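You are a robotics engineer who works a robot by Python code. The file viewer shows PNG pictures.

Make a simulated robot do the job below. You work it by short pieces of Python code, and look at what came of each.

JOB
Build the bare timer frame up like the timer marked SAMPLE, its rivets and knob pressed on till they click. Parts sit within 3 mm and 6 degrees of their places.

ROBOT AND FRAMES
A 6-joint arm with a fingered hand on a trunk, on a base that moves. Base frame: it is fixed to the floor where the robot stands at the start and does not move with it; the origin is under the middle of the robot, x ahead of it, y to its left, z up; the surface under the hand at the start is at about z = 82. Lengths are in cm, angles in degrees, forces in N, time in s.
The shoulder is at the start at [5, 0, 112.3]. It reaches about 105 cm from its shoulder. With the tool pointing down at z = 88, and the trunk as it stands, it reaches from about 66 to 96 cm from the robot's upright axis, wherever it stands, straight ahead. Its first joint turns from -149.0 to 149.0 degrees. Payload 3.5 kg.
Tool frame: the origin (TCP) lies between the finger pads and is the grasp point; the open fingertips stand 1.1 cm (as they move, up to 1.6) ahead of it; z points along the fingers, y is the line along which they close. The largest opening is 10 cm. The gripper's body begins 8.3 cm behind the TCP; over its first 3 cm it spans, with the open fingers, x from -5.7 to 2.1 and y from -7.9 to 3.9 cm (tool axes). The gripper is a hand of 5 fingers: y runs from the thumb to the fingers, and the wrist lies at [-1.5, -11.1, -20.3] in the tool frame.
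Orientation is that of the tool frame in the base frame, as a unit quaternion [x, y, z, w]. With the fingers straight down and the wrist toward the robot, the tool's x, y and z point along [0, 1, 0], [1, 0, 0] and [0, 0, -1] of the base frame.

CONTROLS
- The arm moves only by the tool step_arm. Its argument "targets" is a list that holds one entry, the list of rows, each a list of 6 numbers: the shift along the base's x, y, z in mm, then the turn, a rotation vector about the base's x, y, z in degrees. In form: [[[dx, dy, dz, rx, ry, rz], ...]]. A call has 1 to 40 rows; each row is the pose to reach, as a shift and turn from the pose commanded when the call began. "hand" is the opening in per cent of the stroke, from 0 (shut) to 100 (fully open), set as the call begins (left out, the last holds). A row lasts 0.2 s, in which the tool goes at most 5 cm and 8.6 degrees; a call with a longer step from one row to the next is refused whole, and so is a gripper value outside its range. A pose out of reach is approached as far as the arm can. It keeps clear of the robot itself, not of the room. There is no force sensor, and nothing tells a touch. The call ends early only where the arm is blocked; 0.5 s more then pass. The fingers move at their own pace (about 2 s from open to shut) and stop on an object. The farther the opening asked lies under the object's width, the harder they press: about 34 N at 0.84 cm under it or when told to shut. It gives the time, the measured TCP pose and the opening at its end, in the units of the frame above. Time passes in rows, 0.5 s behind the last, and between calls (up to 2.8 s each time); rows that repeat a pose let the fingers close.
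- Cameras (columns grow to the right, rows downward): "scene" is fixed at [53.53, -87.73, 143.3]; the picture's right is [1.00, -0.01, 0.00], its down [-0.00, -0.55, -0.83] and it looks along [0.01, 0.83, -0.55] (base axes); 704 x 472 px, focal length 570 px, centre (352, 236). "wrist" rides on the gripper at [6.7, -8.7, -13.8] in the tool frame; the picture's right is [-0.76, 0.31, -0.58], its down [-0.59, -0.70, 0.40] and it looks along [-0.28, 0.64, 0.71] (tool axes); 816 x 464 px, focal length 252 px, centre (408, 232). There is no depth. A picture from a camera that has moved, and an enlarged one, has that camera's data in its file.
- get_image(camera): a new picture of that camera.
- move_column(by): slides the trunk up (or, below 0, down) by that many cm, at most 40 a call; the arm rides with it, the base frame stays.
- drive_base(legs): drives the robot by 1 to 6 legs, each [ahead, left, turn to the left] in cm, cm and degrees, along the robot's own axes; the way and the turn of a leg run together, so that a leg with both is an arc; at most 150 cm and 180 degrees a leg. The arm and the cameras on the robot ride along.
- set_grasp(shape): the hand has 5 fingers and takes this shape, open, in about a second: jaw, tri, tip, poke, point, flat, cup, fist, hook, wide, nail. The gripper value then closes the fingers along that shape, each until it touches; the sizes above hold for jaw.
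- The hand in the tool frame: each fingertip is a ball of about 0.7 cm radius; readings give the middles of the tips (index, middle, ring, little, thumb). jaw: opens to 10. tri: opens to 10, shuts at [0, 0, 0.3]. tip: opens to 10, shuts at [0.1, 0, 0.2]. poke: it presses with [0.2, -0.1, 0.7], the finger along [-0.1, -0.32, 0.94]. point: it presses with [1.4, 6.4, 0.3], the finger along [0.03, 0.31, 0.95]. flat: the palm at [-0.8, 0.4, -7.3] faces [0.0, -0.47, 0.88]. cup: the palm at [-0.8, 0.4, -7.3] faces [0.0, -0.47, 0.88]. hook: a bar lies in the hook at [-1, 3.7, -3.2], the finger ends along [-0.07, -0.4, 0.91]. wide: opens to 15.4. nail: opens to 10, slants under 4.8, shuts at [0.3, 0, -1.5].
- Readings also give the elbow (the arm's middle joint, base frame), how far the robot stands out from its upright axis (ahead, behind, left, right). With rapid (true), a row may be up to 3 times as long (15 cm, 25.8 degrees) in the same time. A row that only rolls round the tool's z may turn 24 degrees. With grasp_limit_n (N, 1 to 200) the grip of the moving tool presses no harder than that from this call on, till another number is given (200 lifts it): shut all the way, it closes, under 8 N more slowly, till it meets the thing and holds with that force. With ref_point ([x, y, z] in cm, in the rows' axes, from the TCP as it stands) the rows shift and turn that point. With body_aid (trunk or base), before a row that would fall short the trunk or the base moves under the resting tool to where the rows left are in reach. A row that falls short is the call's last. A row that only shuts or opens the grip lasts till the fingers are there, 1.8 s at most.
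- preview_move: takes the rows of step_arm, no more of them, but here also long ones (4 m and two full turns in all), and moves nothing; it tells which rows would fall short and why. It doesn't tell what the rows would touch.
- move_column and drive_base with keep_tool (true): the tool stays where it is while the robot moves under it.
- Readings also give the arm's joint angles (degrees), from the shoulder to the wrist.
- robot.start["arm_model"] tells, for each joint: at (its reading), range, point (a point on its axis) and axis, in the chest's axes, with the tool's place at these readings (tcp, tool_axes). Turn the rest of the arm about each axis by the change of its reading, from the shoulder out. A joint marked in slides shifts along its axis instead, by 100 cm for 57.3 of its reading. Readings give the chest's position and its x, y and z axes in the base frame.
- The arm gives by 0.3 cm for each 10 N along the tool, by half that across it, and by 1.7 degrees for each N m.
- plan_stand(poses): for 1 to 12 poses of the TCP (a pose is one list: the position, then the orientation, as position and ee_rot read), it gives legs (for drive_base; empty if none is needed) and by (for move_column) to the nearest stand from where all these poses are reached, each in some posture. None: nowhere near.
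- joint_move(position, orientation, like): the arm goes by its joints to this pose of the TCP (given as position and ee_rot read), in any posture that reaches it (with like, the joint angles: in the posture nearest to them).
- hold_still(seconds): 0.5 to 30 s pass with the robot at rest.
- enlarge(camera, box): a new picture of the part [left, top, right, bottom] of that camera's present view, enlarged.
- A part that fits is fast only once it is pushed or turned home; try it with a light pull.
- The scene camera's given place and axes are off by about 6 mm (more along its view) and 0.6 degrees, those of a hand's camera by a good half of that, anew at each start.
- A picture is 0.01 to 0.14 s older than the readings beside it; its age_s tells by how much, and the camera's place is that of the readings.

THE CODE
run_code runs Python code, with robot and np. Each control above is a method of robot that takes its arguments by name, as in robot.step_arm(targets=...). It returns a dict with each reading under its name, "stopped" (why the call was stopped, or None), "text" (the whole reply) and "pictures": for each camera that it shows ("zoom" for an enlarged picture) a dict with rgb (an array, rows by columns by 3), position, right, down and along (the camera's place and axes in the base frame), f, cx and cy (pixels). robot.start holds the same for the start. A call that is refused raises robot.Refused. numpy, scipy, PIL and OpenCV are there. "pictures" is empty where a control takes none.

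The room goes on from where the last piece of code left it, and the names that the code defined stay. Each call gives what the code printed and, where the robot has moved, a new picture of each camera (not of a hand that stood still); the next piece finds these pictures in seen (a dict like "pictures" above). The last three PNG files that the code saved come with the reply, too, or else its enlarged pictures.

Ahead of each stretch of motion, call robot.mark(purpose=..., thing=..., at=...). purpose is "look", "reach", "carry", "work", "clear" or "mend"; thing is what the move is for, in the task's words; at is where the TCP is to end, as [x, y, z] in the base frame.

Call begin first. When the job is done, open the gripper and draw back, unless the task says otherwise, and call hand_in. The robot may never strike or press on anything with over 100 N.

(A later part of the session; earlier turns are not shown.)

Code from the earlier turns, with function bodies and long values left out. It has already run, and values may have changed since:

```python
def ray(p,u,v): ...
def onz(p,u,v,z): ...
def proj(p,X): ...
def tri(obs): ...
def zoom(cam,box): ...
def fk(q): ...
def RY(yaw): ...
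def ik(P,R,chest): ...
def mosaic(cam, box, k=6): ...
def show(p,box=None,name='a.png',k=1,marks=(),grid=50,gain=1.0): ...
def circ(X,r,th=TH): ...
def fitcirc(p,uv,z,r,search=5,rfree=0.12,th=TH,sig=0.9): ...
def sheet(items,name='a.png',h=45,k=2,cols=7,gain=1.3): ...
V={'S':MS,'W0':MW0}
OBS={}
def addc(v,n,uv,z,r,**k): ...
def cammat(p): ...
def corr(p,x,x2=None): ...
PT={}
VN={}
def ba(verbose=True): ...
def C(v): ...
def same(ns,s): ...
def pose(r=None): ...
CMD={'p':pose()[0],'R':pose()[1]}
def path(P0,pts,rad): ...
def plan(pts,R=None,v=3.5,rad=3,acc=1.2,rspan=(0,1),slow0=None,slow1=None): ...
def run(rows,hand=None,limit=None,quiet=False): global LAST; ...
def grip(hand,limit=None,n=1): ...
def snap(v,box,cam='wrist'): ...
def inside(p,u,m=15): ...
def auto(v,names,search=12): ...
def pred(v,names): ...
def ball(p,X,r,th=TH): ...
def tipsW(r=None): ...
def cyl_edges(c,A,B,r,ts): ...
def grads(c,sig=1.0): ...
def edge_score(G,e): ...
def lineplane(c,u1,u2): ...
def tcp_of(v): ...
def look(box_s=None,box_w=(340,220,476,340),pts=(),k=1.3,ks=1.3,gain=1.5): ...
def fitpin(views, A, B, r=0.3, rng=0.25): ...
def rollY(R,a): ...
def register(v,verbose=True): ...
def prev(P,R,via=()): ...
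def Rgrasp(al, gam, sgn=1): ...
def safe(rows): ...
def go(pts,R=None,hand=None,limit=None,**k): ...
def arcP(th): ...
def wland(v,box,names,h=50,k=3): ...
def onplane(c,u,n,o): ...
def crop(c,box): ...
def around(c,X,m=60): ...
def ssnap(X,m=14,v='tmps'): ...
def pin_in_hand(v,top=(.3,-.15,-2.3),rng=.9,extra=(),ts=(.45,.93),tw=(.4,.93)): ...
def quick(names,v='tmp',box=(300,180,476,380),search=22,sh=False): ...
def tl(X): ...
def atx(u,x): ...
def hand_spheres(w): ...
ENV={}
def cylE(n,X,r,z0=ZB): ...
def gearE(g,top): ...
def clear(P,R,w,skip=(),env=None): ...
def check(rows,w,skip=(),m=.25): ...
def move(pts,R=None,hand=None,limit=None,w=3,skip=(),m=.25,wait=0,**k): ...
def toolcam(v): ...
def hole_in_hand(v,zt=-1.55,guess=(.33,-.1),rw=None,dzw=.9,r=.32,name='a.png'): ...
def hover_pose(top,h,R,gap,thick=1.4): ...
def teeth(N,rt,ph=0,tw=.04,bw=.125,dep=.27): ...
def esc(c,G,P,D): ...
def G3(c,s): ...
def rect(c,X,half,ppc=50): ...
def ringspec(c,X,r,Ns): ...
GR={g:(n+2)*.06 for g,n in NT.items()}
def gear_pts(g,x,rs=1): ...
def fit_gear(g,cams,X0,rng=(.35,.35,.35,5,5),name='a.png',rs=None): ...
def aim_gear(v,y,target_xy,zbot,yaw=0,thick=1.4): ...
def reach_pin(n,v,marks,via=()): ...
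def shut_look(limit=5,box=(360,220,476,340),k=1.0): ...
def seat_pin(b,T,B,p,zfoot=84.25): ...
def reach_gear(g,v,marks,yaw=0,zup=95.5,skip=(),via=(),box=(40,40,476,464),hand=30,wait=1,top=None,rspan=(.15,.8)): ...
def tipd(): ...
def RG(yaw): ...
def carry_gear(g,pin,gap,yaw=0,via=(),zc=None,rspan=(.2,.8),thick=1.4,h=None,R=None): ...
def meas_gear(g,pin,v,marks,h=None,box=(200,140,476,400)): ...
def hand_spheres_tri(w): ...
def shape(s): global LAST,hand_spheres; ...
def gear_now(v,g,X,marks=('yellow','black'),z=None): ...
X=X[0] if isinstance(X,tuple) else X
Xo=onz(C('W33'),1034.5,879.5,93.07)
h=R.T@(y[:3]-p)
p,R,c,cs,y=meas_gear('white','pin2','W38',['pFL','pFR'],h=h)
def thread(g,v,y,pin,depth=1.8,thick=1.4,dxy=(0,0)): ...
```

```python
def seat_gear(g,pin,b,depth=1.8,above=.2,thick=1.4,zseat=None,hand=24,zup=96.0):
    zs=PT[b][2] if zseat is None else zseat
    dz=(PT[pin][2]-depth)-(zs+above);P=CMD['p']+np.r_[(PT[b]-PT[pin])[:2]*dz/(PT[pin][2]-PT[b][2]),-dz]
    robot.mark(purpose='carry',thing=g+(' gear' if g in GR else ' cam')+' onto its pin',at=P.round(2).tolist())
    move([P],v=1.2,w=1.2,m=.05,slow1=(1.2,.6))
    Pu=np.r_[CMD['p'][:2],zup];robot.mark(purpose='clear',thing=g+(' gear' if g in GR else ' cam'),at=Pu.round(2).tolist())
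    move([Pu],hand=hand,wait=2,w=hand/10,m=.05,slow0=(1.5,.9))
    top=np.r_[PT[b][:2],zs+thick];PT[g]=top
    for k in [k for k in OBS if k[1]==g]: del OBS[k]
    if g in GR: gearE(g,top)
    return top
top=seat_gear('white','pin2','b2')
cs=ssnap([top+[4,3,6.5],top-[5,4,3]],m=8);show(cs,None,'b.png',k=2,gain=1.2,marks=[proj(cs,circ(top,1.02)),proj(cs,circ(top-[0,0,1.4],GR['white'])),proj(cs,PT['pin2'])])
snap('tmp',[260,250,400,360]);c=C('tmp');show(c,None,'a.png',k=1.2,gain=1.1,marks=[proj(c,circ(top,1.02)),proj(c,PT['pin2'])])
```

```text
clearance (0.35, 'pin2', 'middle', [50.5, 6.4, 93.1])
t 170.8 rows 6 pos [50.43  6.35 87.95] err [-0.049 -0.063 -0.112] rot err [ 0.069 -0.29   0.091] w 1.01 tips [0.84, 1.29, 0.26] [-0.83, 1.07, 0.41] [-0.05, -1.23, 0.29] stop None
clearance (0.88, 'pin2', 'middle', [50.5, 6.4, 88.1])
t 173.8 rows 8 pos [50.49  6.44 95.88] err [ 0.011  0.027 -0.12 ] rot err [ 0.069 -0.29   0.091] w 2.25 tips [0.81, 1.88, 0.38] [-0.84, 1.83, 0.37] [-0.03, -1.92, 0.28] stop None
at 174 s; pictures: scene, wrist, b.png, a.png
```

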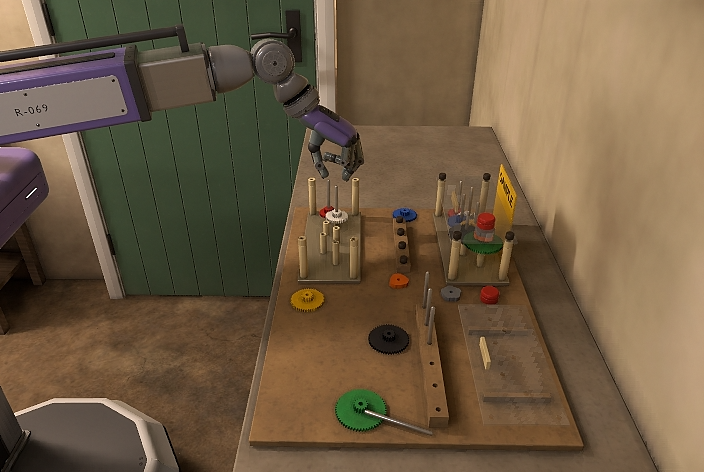

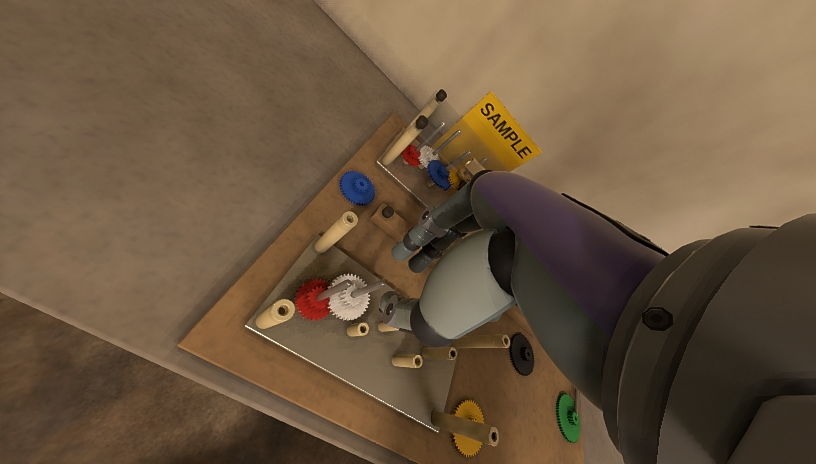

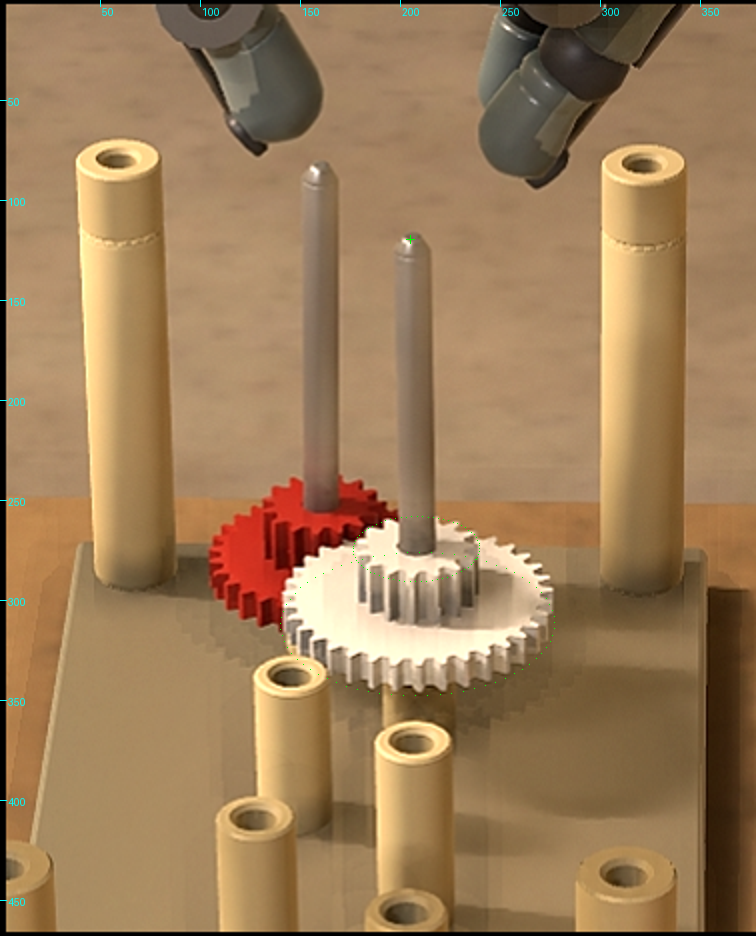

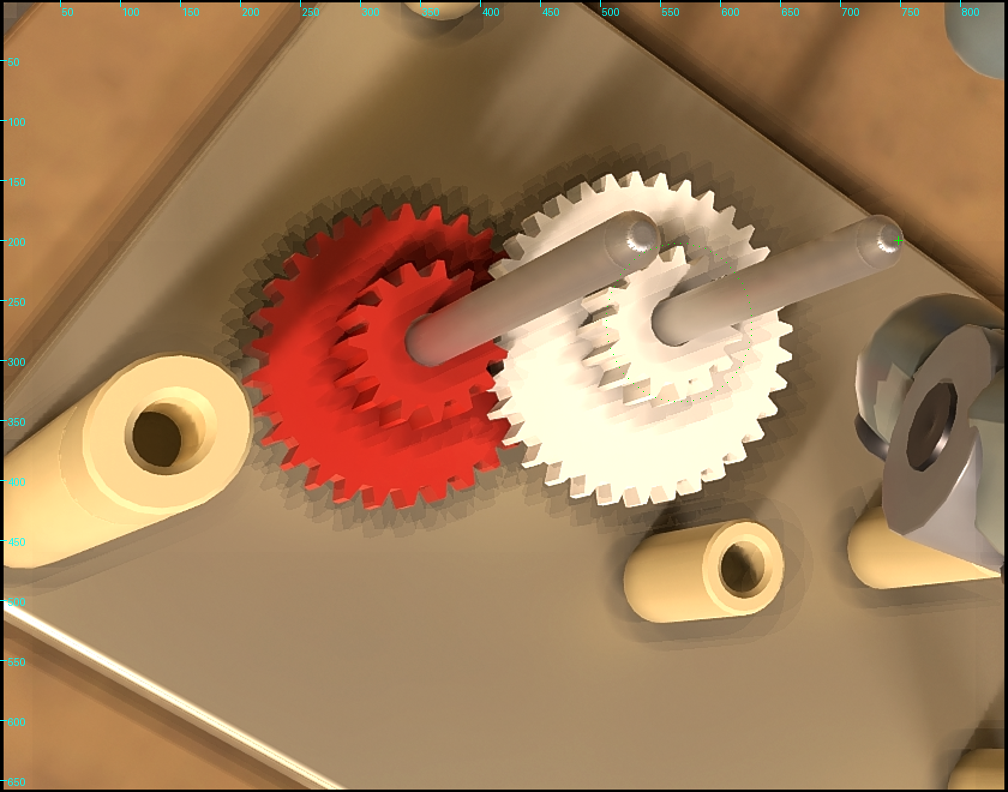

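```python
c=C('W25');u=proj(c,PT['r2']);sheet([('r2',c,u,[u]),('r2 s',C('S'),proj(C('S'),PT['r2']),[proj(C('S'),PT['r2'])])],'c.png',h=50,k=3)
PTOP=np.array([0.24,-0.06,-2.3])
def pin_look(n,v,marks):
    p,R=quick(marks,v,box=(0,40,476,464));CMD['p']=p.copy();print('pin top (prior) in tool',R.T@(PT[n]-p))
    snap('tmp',[360,220,476,340]);c=C(v);off=np.array([V['tmp']['cx']-V[v]['cx'],V['tmp']['cy']-V[v]['cy']])
    g=[proj(c,p+R@np.array([x,y_,(R.T@(PT[n]-p))[2]]))+off for x,y_ in((PTOP[0],PTOP[1]),)]
    print('goal px',g[0])
    show(V['tmp'],[200,150,520,420],'a.png',k=3,gain=1.5,marks=g,grid=20)
    return p,R,off
def reach_pin(n,v,marks,via=()):
    Pp=PT[n]-RY(0)@PTOP
    robot.mark(purpose='reach',thing='pin in the rack',at=Pp.round(2).tolist())
    shape('nail')
    move(list(via)+[np.r_[Pp[:2],96],Pp],RY(0),hand=12,limit=5,rad=[3]*len(via)+[2.2],w=1.4,skip=(n,),slow1=(3,1),rspan=(0,.7))
    return pin_look(n,v,marks)
p,R,off=reach_pin('r2','W39',['black','grey','orange'])
```

```text
174.7 [50.5, 6.44, 95.85] [[0.17, 5.53, -0.02], [-0.92, -1.03, -2.64], [-2.29, -1.57, -4.17], [-3.31, -1.55, -4.88], [-0.03, -5.79, 0.31]] None
clearance (3.16, 'r1', 'index', [64.6, -27.9, 90.8])
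t 179.1 rows 17 pos [ 64.74 -27.93  89.94] err [ 0.122 -0.047 -0.07 ] rot err [ 0.081  0.081 -0.162] w 1.1 tips [0.36, 1.28, -1.55] [-0.83, -1.22, -3.3] [0.23, -1.43, -1.49] stop None
W39 VN [ 0.005 -0.011  0.031  0.055  0.051  0.001] res {'black': 0.6, 'grey': 0.3, 'orange': 0.5} tcp [ 64.632 -27.835  89.938] tcp-cmd [ 0.013  0.049 -0.072] rot [ 0.     0.15  -0.239]
pin top (prior) in tool [ 0.191 -0.08  -2.372]
goal px [362.586 270.155]
at 179 s; pictures: scene, wrist, c.png, a.png
```

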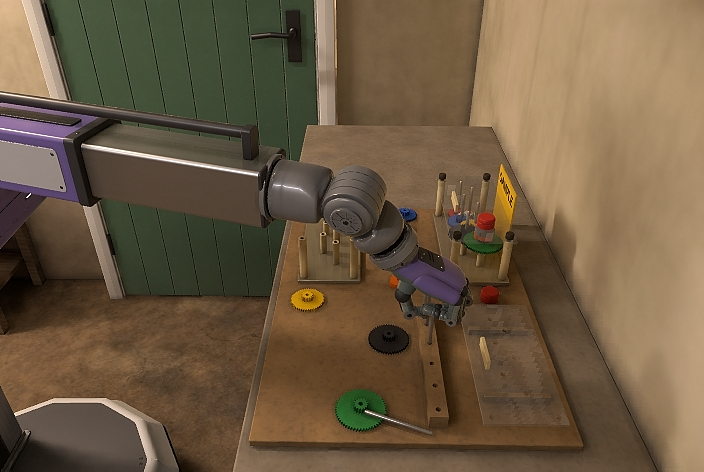

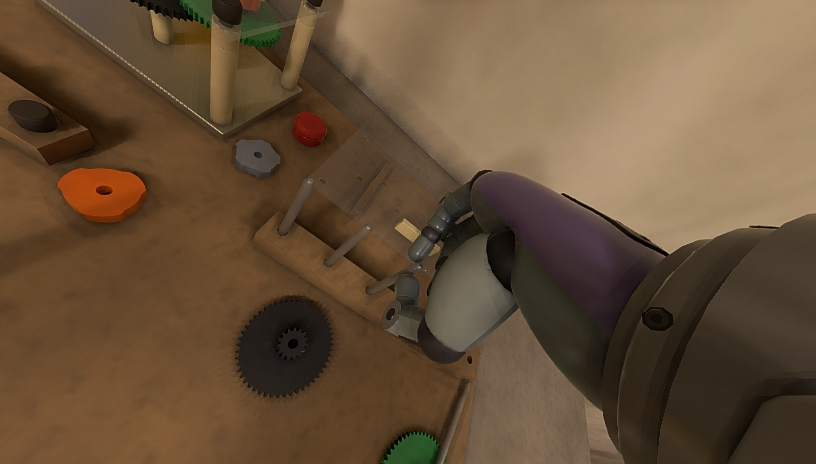

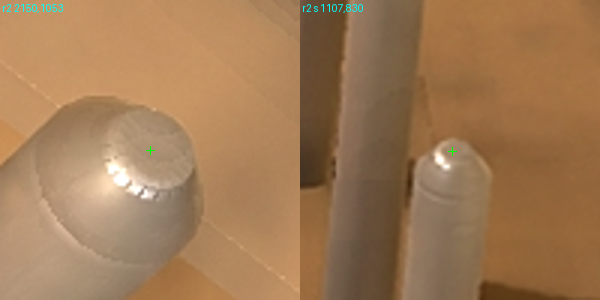

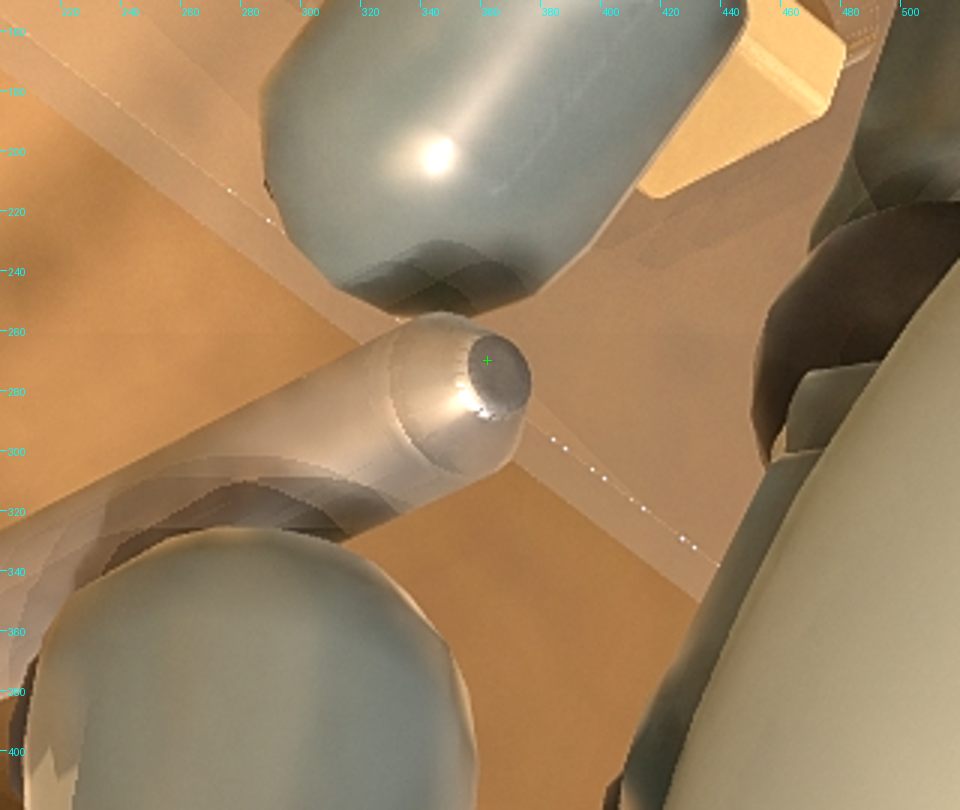

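```python
shut_look();print(tipd())
```

```text
t 180.5 rows 1 pos [ 64.73 -27.94  89.93] err [ 0.098 -0.105 -0.008] rot err [ 0.081  0.081 -0.162] w 0.07 tips [0.51, 0.69, -1.64] [-0.83, -1.55, -4.02] [0.3, -0.97, -1.59] stop None
1.673977299726612
at 180 s; pictures: scene, wrist, a.png
```

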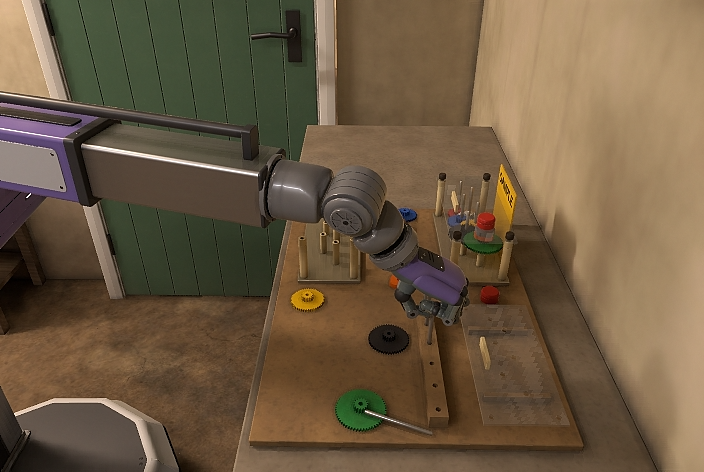

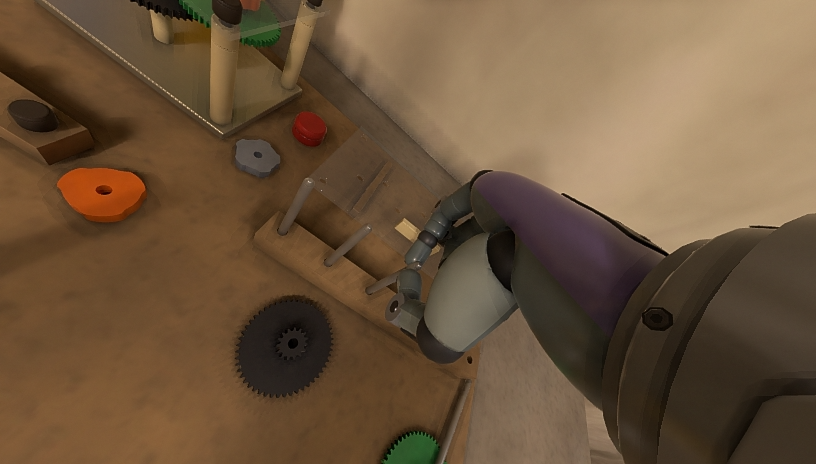

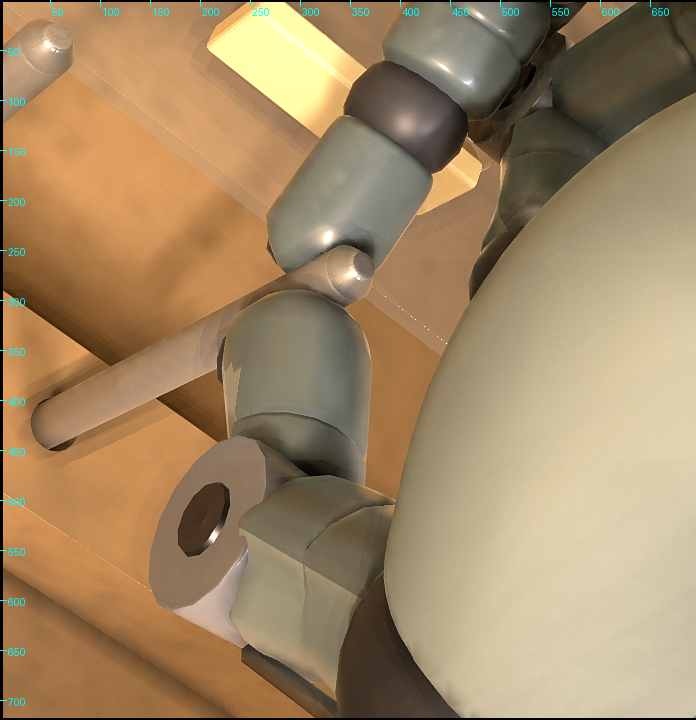

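```python
def carry_pin(n,b,v,marks,zc=100.6,foot=(0.2,0.05,6.8),box=(100,120,476,464),yaw=0):
    p0=CMD['p'].copy();ENV.pop(n,None)
    Ph=PT[b]+[0,0,.6]-RY(yaw)@np.array(foot)
    robot.mark(purpose='carry',thing='pin to its boss',at=Ph.round(2).tolist())
    move([np.r_[p0[:2],zc],np.r_[Ph[:2],zc],Ph],RY(yaw),rad=[2.5,1.6],w=.4,slow0=(2.6,.8),slow1=(2.5,1.2),rspan=(.25,.85))
    print(tipd())
    p,R=quick(marks,v,box=box,sh=True)
    T,B=pin_in_hand(v,top=(.2,-.05,-2.35),extra=[PT[b]])
    print('foot - boss',B-PT[b]);return p,R,T,B
p,R,T,B=carry_pin('r2','b3','W40',['pFL','pFR'])
```

```text
clearance (2.83, 'pin2', 'index', [48.6, 3.5, 94.1])
t 185.7 rows 21 pos [48.7   3.36 94.09] err [ 0.056 -0.095  0.007] rot err [ 0.081  0.081 -0.162] w 0.04 tips [0.42, 0.69, -1.57] [-0.79, -1.6, -4.62] [0.3, -0.97, -1.59] stop None
1.6644518617250543
W40 VN [-0.002 -0.     0.06  -0.025 -0.012 -0.01 ] res {'pFL': 1.3, 'pFR': 1.8} tcp [48.638  3.354 94.152] tcp-cmd [-0.006 -0.101  0.068] rot [-0.005  0.061 -0.285]
top [48.574  3.624 96.502] foot [48.699  3.458 87.404] tilt xy [ 0.782 -1.045] foot in tool [0.105 0.068 6.748] top in tool [ 0.27  -0.067 -2.35 ]
foot - boss [ 0.005 -0.197  0.721]
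at 186 s; pictures: scene, wrist, c.png, a.png, b.png
```

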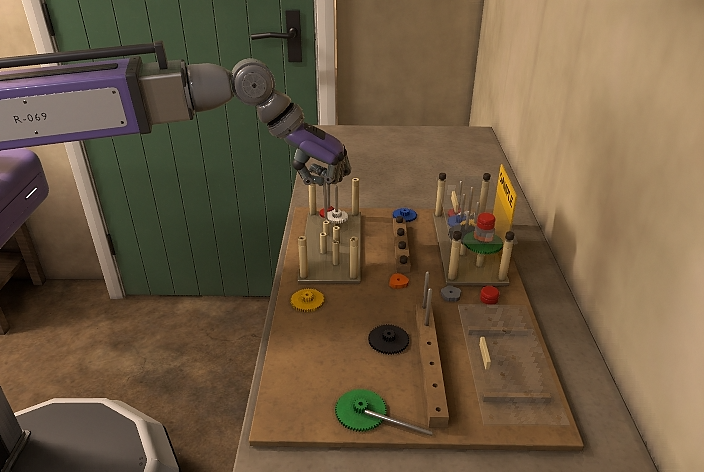

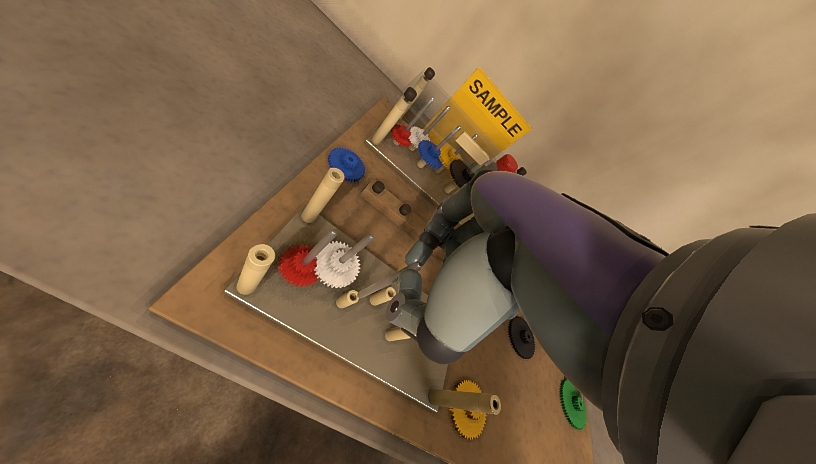

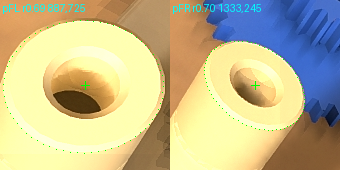

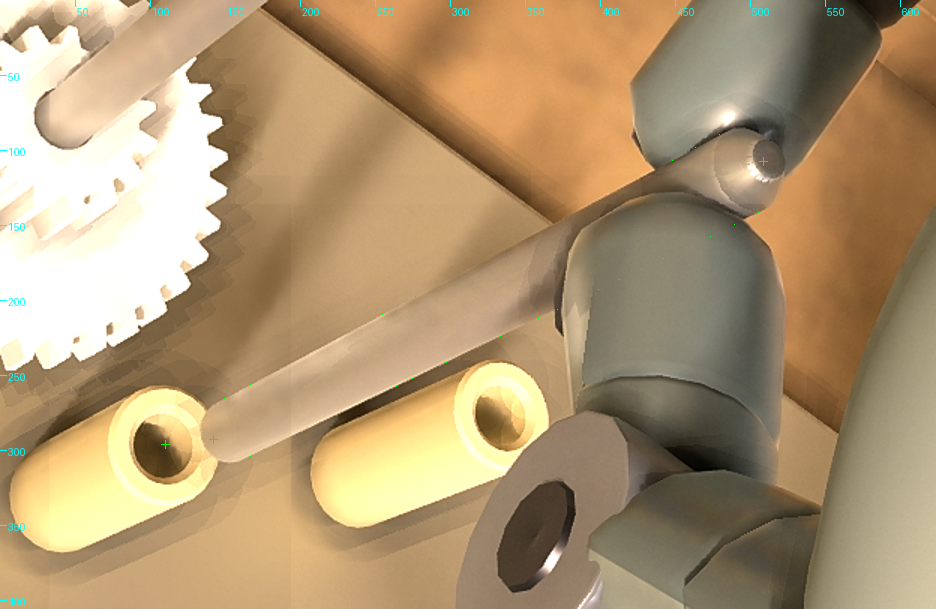

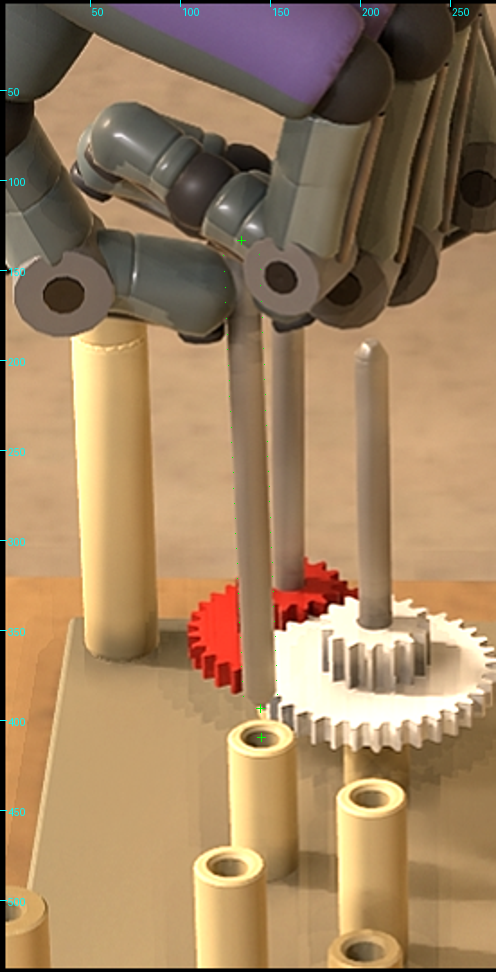

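```python
seat_pin('b3',T,B,p)
look(box_w=(300,220,476,360),pts=[PT['b3']],k=.9,ks=1.0)
```

```text
clearance (1.45, 'pin2', 'index', [48.7, 3.4, 91.0])
t 187.6 rows 8 pos [48.82  3.51 90.92] err [ 0.088  0.092 -0.078] rot err [ 0.081  0.081 -0.162] w 0.04 tips [0.42, 0.69, -1.57] [-0.79, -1.6, -4.62] [0.3, -0.97, -1.59] stop None
tcp by camera [48.749  3.424 90.91 ] cmd [48.732  3.418 90.998]
at 188 s; pictures: scene, wrist, a.png, b.png
```

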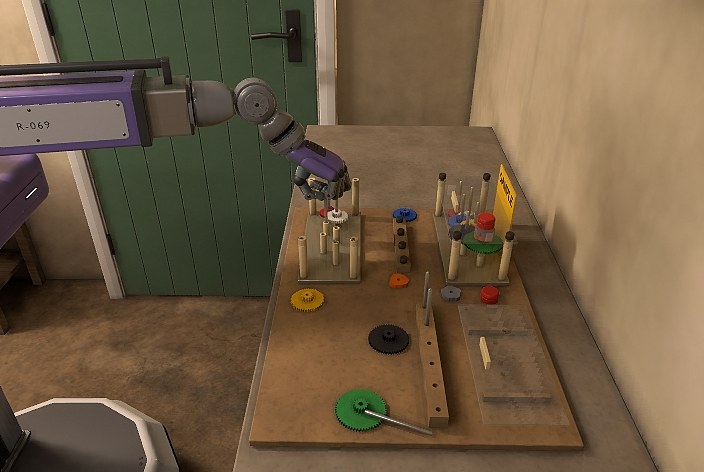

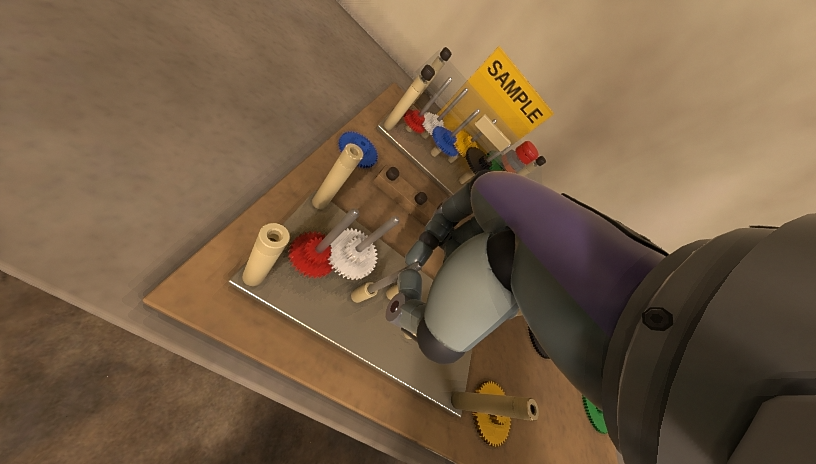

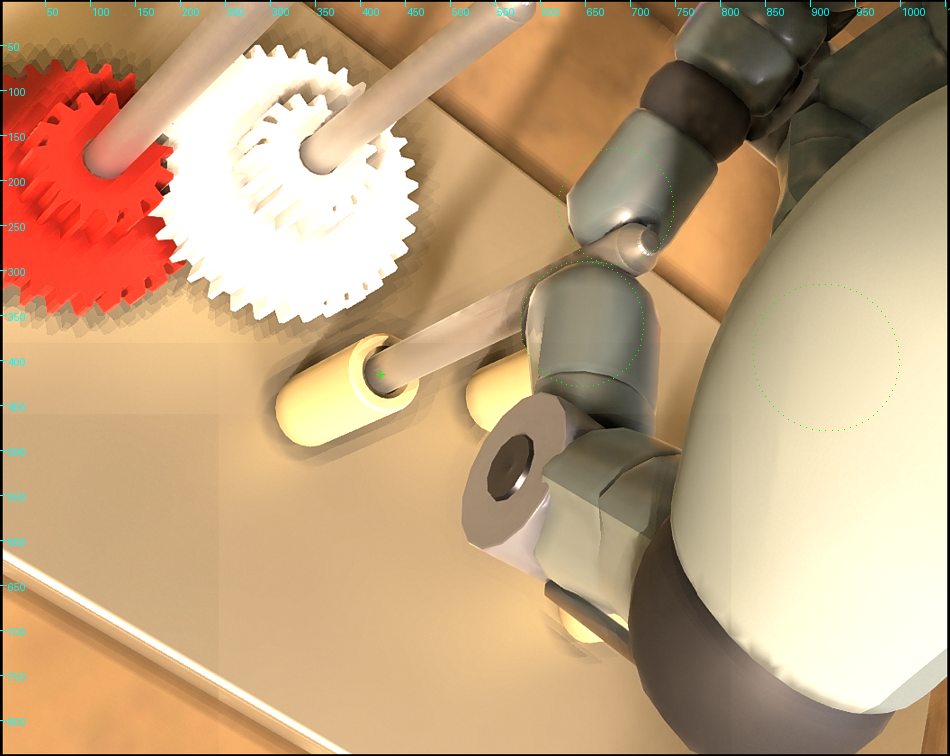

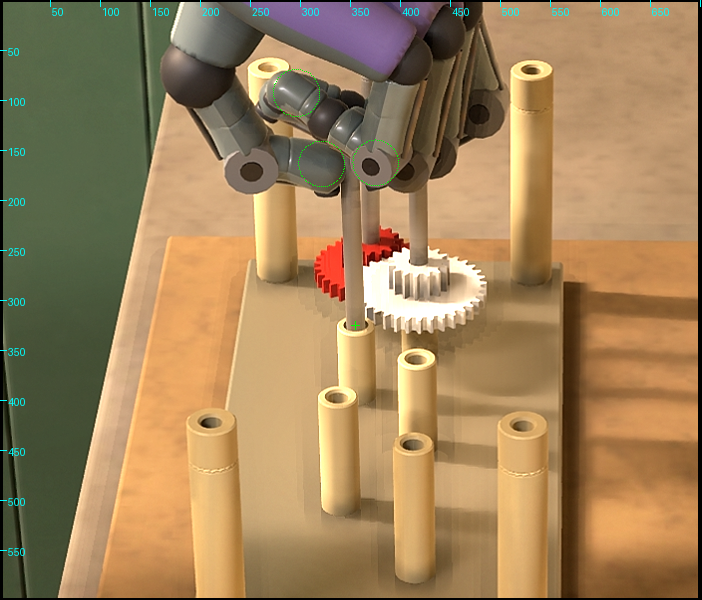

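```python
print({k:ENV[k] for k in('rivrack','sample','rack','frame')})
PT['pin3']=np.r_[PT['b3'][:2],93.07];cylE('pin3',PT['pin3'],.3)
G3T=np.array([-0.05,-0.05,0.3])
hs=hand_spheres;hand_spheres=hand_spheres_tri
env=dict(ENV)
for i,g in enumerate(['blue','yellow','black','green']):
    print(g,'pick',[(yw,)+clear(PT[g]-RY(yw)@G3T,RY(yw),2.2,skip=(g,g+'w','board'),env=env)[:2] for yw in(-90,-60,-40,-20,0,20,40)])
    b=PT['b%d'%(i+3)];env['pin%d'%(i+3)]=('c',np.r_[b[:2],93.07],.3,83.2)
    print(g,'place',[(yw,)+min(clear(b+[0,0,1.6+dz]-RY(yw)@[-.07,.25,.35],RY(yw),2.4,skip=('pin%d'%(i+3),'b%d'%(i+3)),env=env) for dz in(0,1,2,3))[:2] for yw in(-90,-60,-40,-20,0,20,40)])
    env.pop('r%d'%(1-i),None)
hand_spheres=hs
for k,v in OBS.items():
    if k[1]=='blue': print(k)
```

```text
{'rivrack': ('b', array([61.4, -8.6, 83.2]), array([64. ,  7.3, 85.9])), 'sample': ('b', array([ 69.6, -11.2,  83.2]), array([81. , 11.9, 94.8])), 'rack': ('b', array([ 63. , -40.8,  83.2]), array([ 65.8, -18.3,  85.5])), 'frame': ('b', array([ 44.1, -10.9,  83.2]), array([55.5, 12.4, 84.1]))}
blue pick [(-90, 0.31, 'rivrack'), (-60, 1.02, 'rivrack'), (-40, 0.38, 'sample'), (-20, 0.01, 'sample'), (0, -0.34, 'sample'), (20, -0.18, 'sample'), (40, -0.45, 'sample')]
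blue place [(-90, -0.68, 'pin1'), (-60, 1.05, 'b4'), (-40, 0.86, 'b4'), (-20, 0.85, 'b4'), (0, 0.47, 'white'), (20, -0.27, 'pin2'), (40, -0.75, 'pin2')]
yellow pick [(-90, -0.72, 'pNL'), (-60, 0.74, 'pNL'), (-40, 2.07, 'pNL'), (-20, 3.03, 'frame'), (0, 2.94, 'frame'), (20, 2.35, 'frame'), (40, 1.89, 'pNL')]
yellow place [(-90, -0.41, 'pin2'), (-60, -0.9, 'pin3'), (-40, -0.26, 'pin3'), (-20, 0.89, 'pin3'), (0, 1.82, 'pin3'), (20, 1.37, 'b5'), (40, 0.89, 'b5')]
black pick [(-90, 2.4, 'rack'), (-60, 1.19, 'rack'), (-40, 0.72, 'rack'), (-20, 0.55, 'rack'), (0, 0.44, 'rack'), (20, 0.38, 'rack'), (40, 0.6, 'rack')]
black place [(-90, 0.4, 'pin3'), (-60, 1.54, 'b6'), (-40, 1.33, 'b6'), (-20, 1.35, 'b6'), (0, 1.13, 'pin4'), (20, -0.04, 'pin4'), (40, -0.88, 'pin4')]
green pick [(-90, 6.91, 'rack'), (-60, 5.24, 'rack'), (-40, 4.48, 'rack'), (-20, 4.15, 'rack'), (0, 3.85, 'rack'), (20, 3.84, 'rack'), (40, 4.31, 'rack')]
green place [(-90, 0.88, 'pNR'), (-60, -0.95, 'pin5'), (-40, -0.02, 'pin5'), (-20, 0.66, 'pNR'), (0, 1.54, 'pNR'), (20, 1.45, 'pNL'), (40, 1.28, 'pNL')]
('S', 'blue')
('W19', 'blue')
('W20', 'blue')
('W21', 'blue')
('W23', 'blue')
at 188 s; pictures: none, as the robot has not moved
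```

```python
def release_pin(zup=96.0):
    Pu=np.r_[CMD['p'][:2],zup];robot.mark(purpose='clear',thing='pin',at=Pu.round(2).tolist())
    move([Pu],hand=20,wait=1,w=2,m=.05,slow0=(1.5,1.2))
def reach_gear3(g,v,marks,yaw=0,hand=24,via=(),zt=94.5,rspan=(0,.6),skip=(),box=(100,100,476,400)):
    R=RY(yaw);Pp=PT[g]-R@G3T
    robot.mark(purpose='reach',thing=g+' gear',at=Pp.round(2).tolist())
    shape('tri')
    move(list(via)+[np.r_[Pp[:2],zt],Pp],R,hand=hand,limit=3,rad=[3]*len(via)+[3],w=hand/10,skip=(g,g+'w','board')+tuple(skip),slow1=(2,.8),rspan=rspan)
    p,R,Xw=gear_now(v,g,PT[g],marks);CMD['p']=p.copy();return p,R,Xw
release_pin()
p,R,Xw=reach_gear3('blue','W41',['blue'],yaw=-50,hand=23,zt=95.5)
```

```text
clearance (0.66, 'pin3', 'thumb', [48.7, 3.4, 91.0])
t 190.2 rows 5 pos [48.73  3.46 95.86] err [-0.002  0.042 -0.14 ] rot err [-0.081 -0.081 -0.162] w 2.05 tips [0.32, 1.77, -1.47] [-0.74, -1.22, -3.25] [0.28, -1.84, -1.47] stop None
191.1 [48.74, 3.46, 95.86] [[0.75, 5.33, -0.04], [-1.02, 5.2, 0.41], [-2.25, -1.69, -4.11], [-3.37, -1.57, -4.9], [0.24, -5.66, 0.36]] None
clearance (0.73, 'sample', 'index', [64.5, 11.6, 91.8])
t 194.9 rows 17 pos [64.6  11.61 84.85] err [ 0.067  0.048 -0.048] rot err [-0.108 -0.039  0.133] w 2.23 tips [0.87, 1.9, 0.49] [-0.75, 1.98, 0.45] [0.02, -1.89, 0.29] stop None
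W41 VN [ 0.009 -0.001  0.001  0.008  0.035 -0.027] res {'blue': 0.1} tcp [64.692 11.622 84.974] tcp-cmd [0.159 0.06  0.076] rot [-0.058  0.036 -0.029]
blue [64.462 11.566 84.598] r 0.323 in tool [-0.212 -0.105  0.376]
[[ 2.117 -0.842 -0.115]
 [ 0.927 -1.944 -0.073]
 [-0.969  1.517  0.085]]
at 195 s; pictures: scene, wrist, a.png, b.png
```

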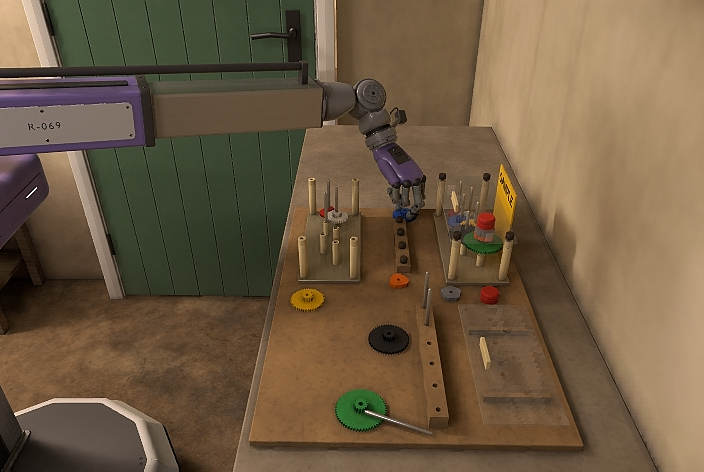

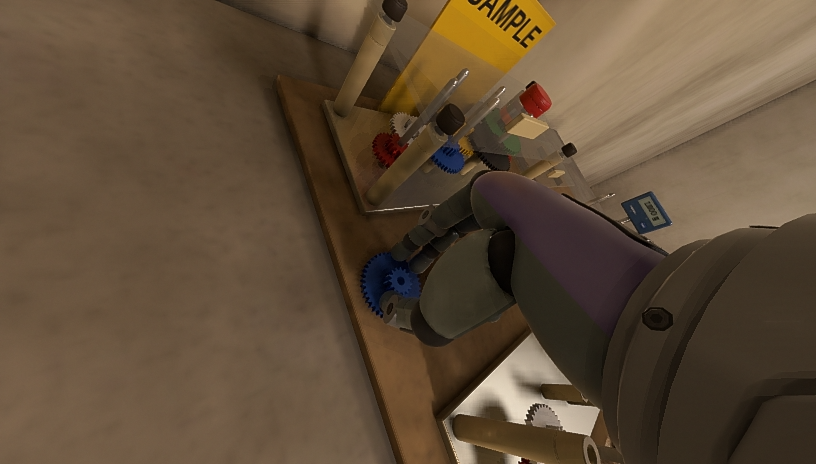

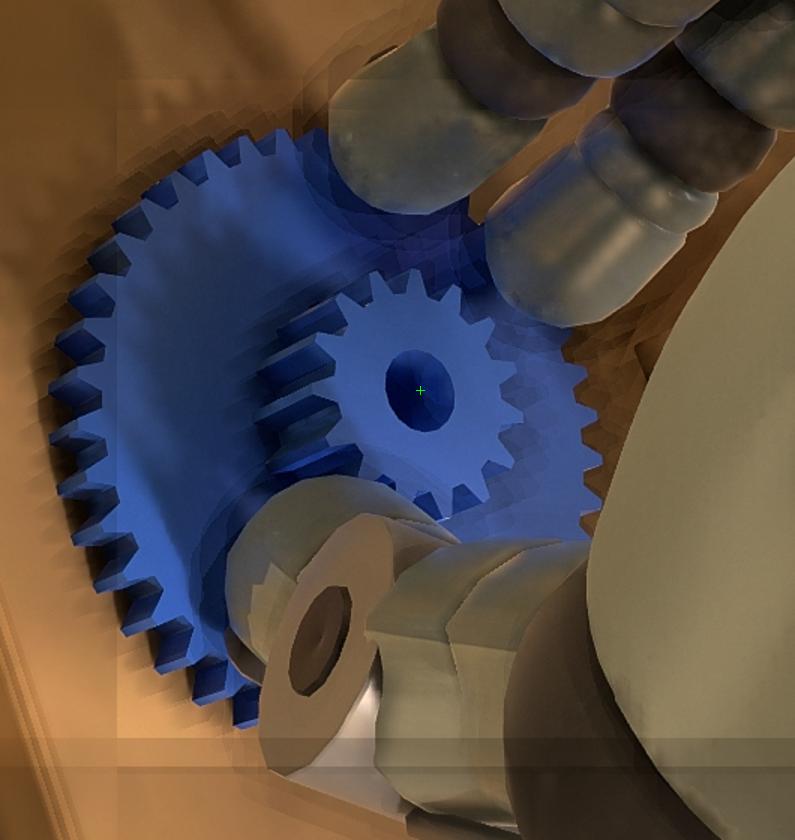

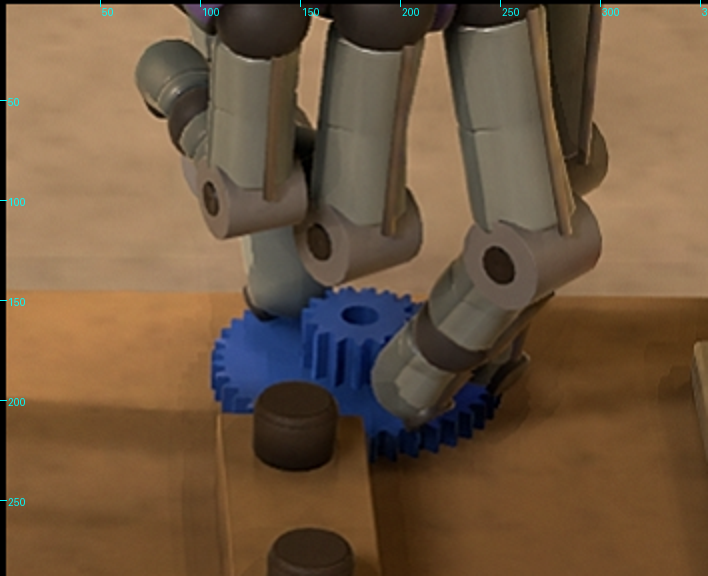

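```python
z=robot.enlarge(camera='wrist',box=[590,170,700,250])['pictures']['zoom'];show(z,None,'c.png',k=1,gain=1.4,grid=0)
def shut_gear(g,v,marks,p,R,Xw,z=.22):
    h=R.T@(Xw-p);d=R@np.array([np.clip(h[0]+.05,-.25,.25),0,np.clip(h[2]-z,0,.25)])*10
    run([np.r_[d,0,0,0]]*4,hand=0,limit=3)
    p,R,Xw=gear_now(v,g,Xw+R@[0,.3,0],marks);return p,R,Xw
VN0=VN['W41'].copy()
p,R,Xw=shut_gear('blue','W42',[],p,R,Xw) if False else (p,R,Xw)
h=R.T@(Xw-p);d=R@np.array([h[0]+.05,0,h[2]-.22])*10
run([np.r_[d,0,0,0]]*4,hand=0,limit=3)
snap('W42',[300,200,476,380]);c=C('W42');p,R=tcp_of('W42')
u,rr=fitcirc(c,proj(c,p+R@[-.07,.27,.3]),84.6,.32,search=18,rfree=.05);Xw=onz(c,*u,84.6);print(Xw,'r',rr,'in tool',R.T@(Xw-p))
show(c,[u[0]-280,u[1]-260,u[0]+250,u[1]+300],'a.png',k=1.5,gain=1.5,marks=[u],grid=0)
```

```text
t 196.2 rows 4 pos [64.53 11.58 84.82] err [-0.038  0.062  0.002] rot err [ 0.039 -0.108  0.133] w 1.27 tips [0.94, 1.32, 0.45] [-0.94, 1.08, 0.42] [0.07, -1.29, 0.18] stop None
[64.74  11.388 84.6  ] r 0.321897254198181 in tool [-0.059  0.158  0.273]
at 196 s; pictures: scene, wrist, c.png, a.png
```

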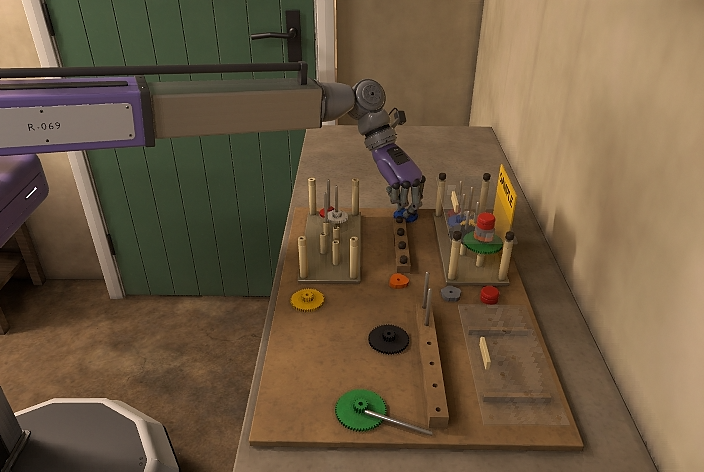

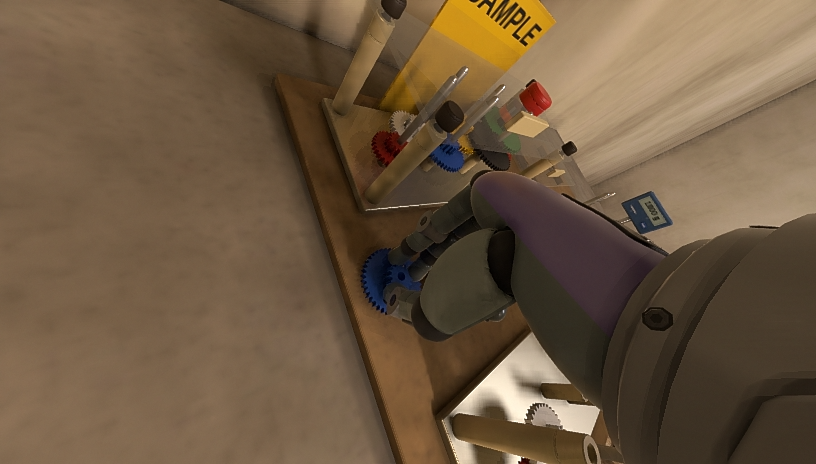

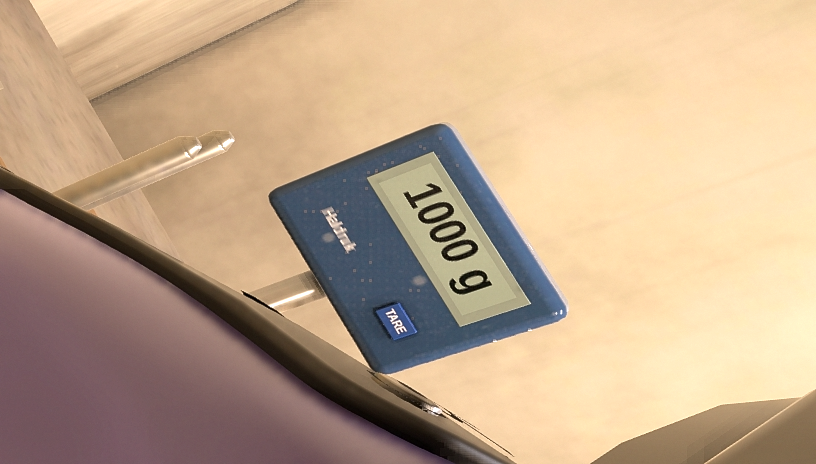

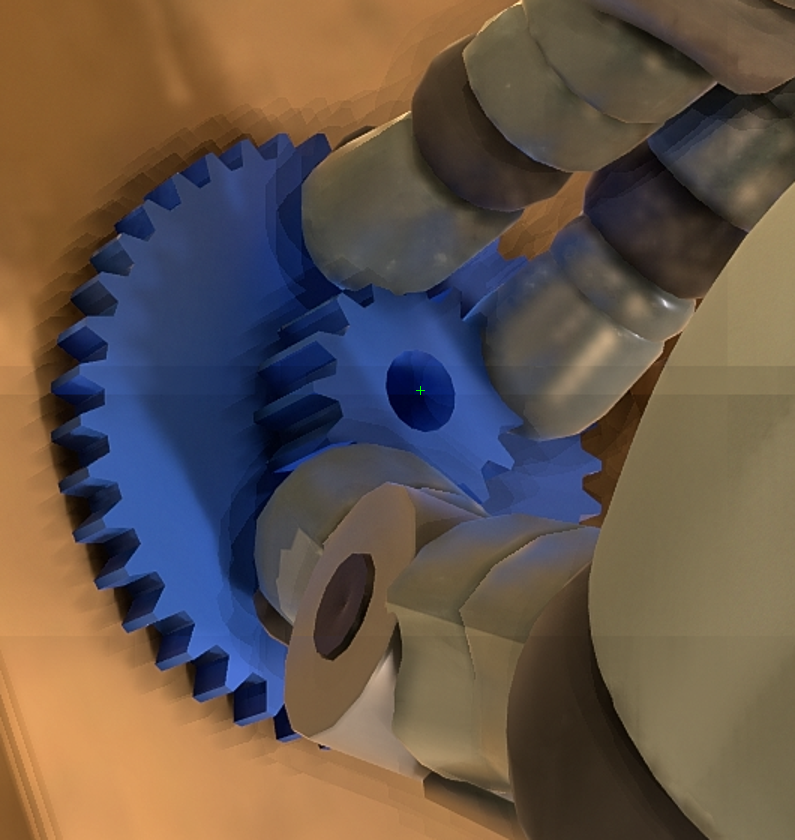

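```python
h=np.array([-0.07,0.22,0.35])
carry_gear('blue','pin3',1.6,h=h,R=RY(-50))
print(tipd())
snap('W43',[100,60,476,464]);c=C('W43')
names=['pFL','pFR','pNR','pNL','b4','b5','b6','orange','grey']
it=auto('W43',names,search=20);sheet(it,'c.png',h=85,k=1.2)
show(c,None,'a.png',k=.4,gain=1.3,marks=[proj(c,PT[n]) for n in names+['pin2','pin3']],grid=200)
```

```text
clearance (0.92, 'sample', 'index', [64.6, 11.5, 84.8])
t 199.1 rows 12 pos [48.41  3.79 96.35] err [-0.196 -0.079 -0.07 ] rot err [-0.215 -0.078  0.133] w 1.09 tips [0.94, 1.32, 0.45] [-0.78, 1.08, 0.35] [0.07, -1.29, 0.18] stop None
2.764398668788567
at 199 s; pictures: scene, wrist, c.png, a.png
```

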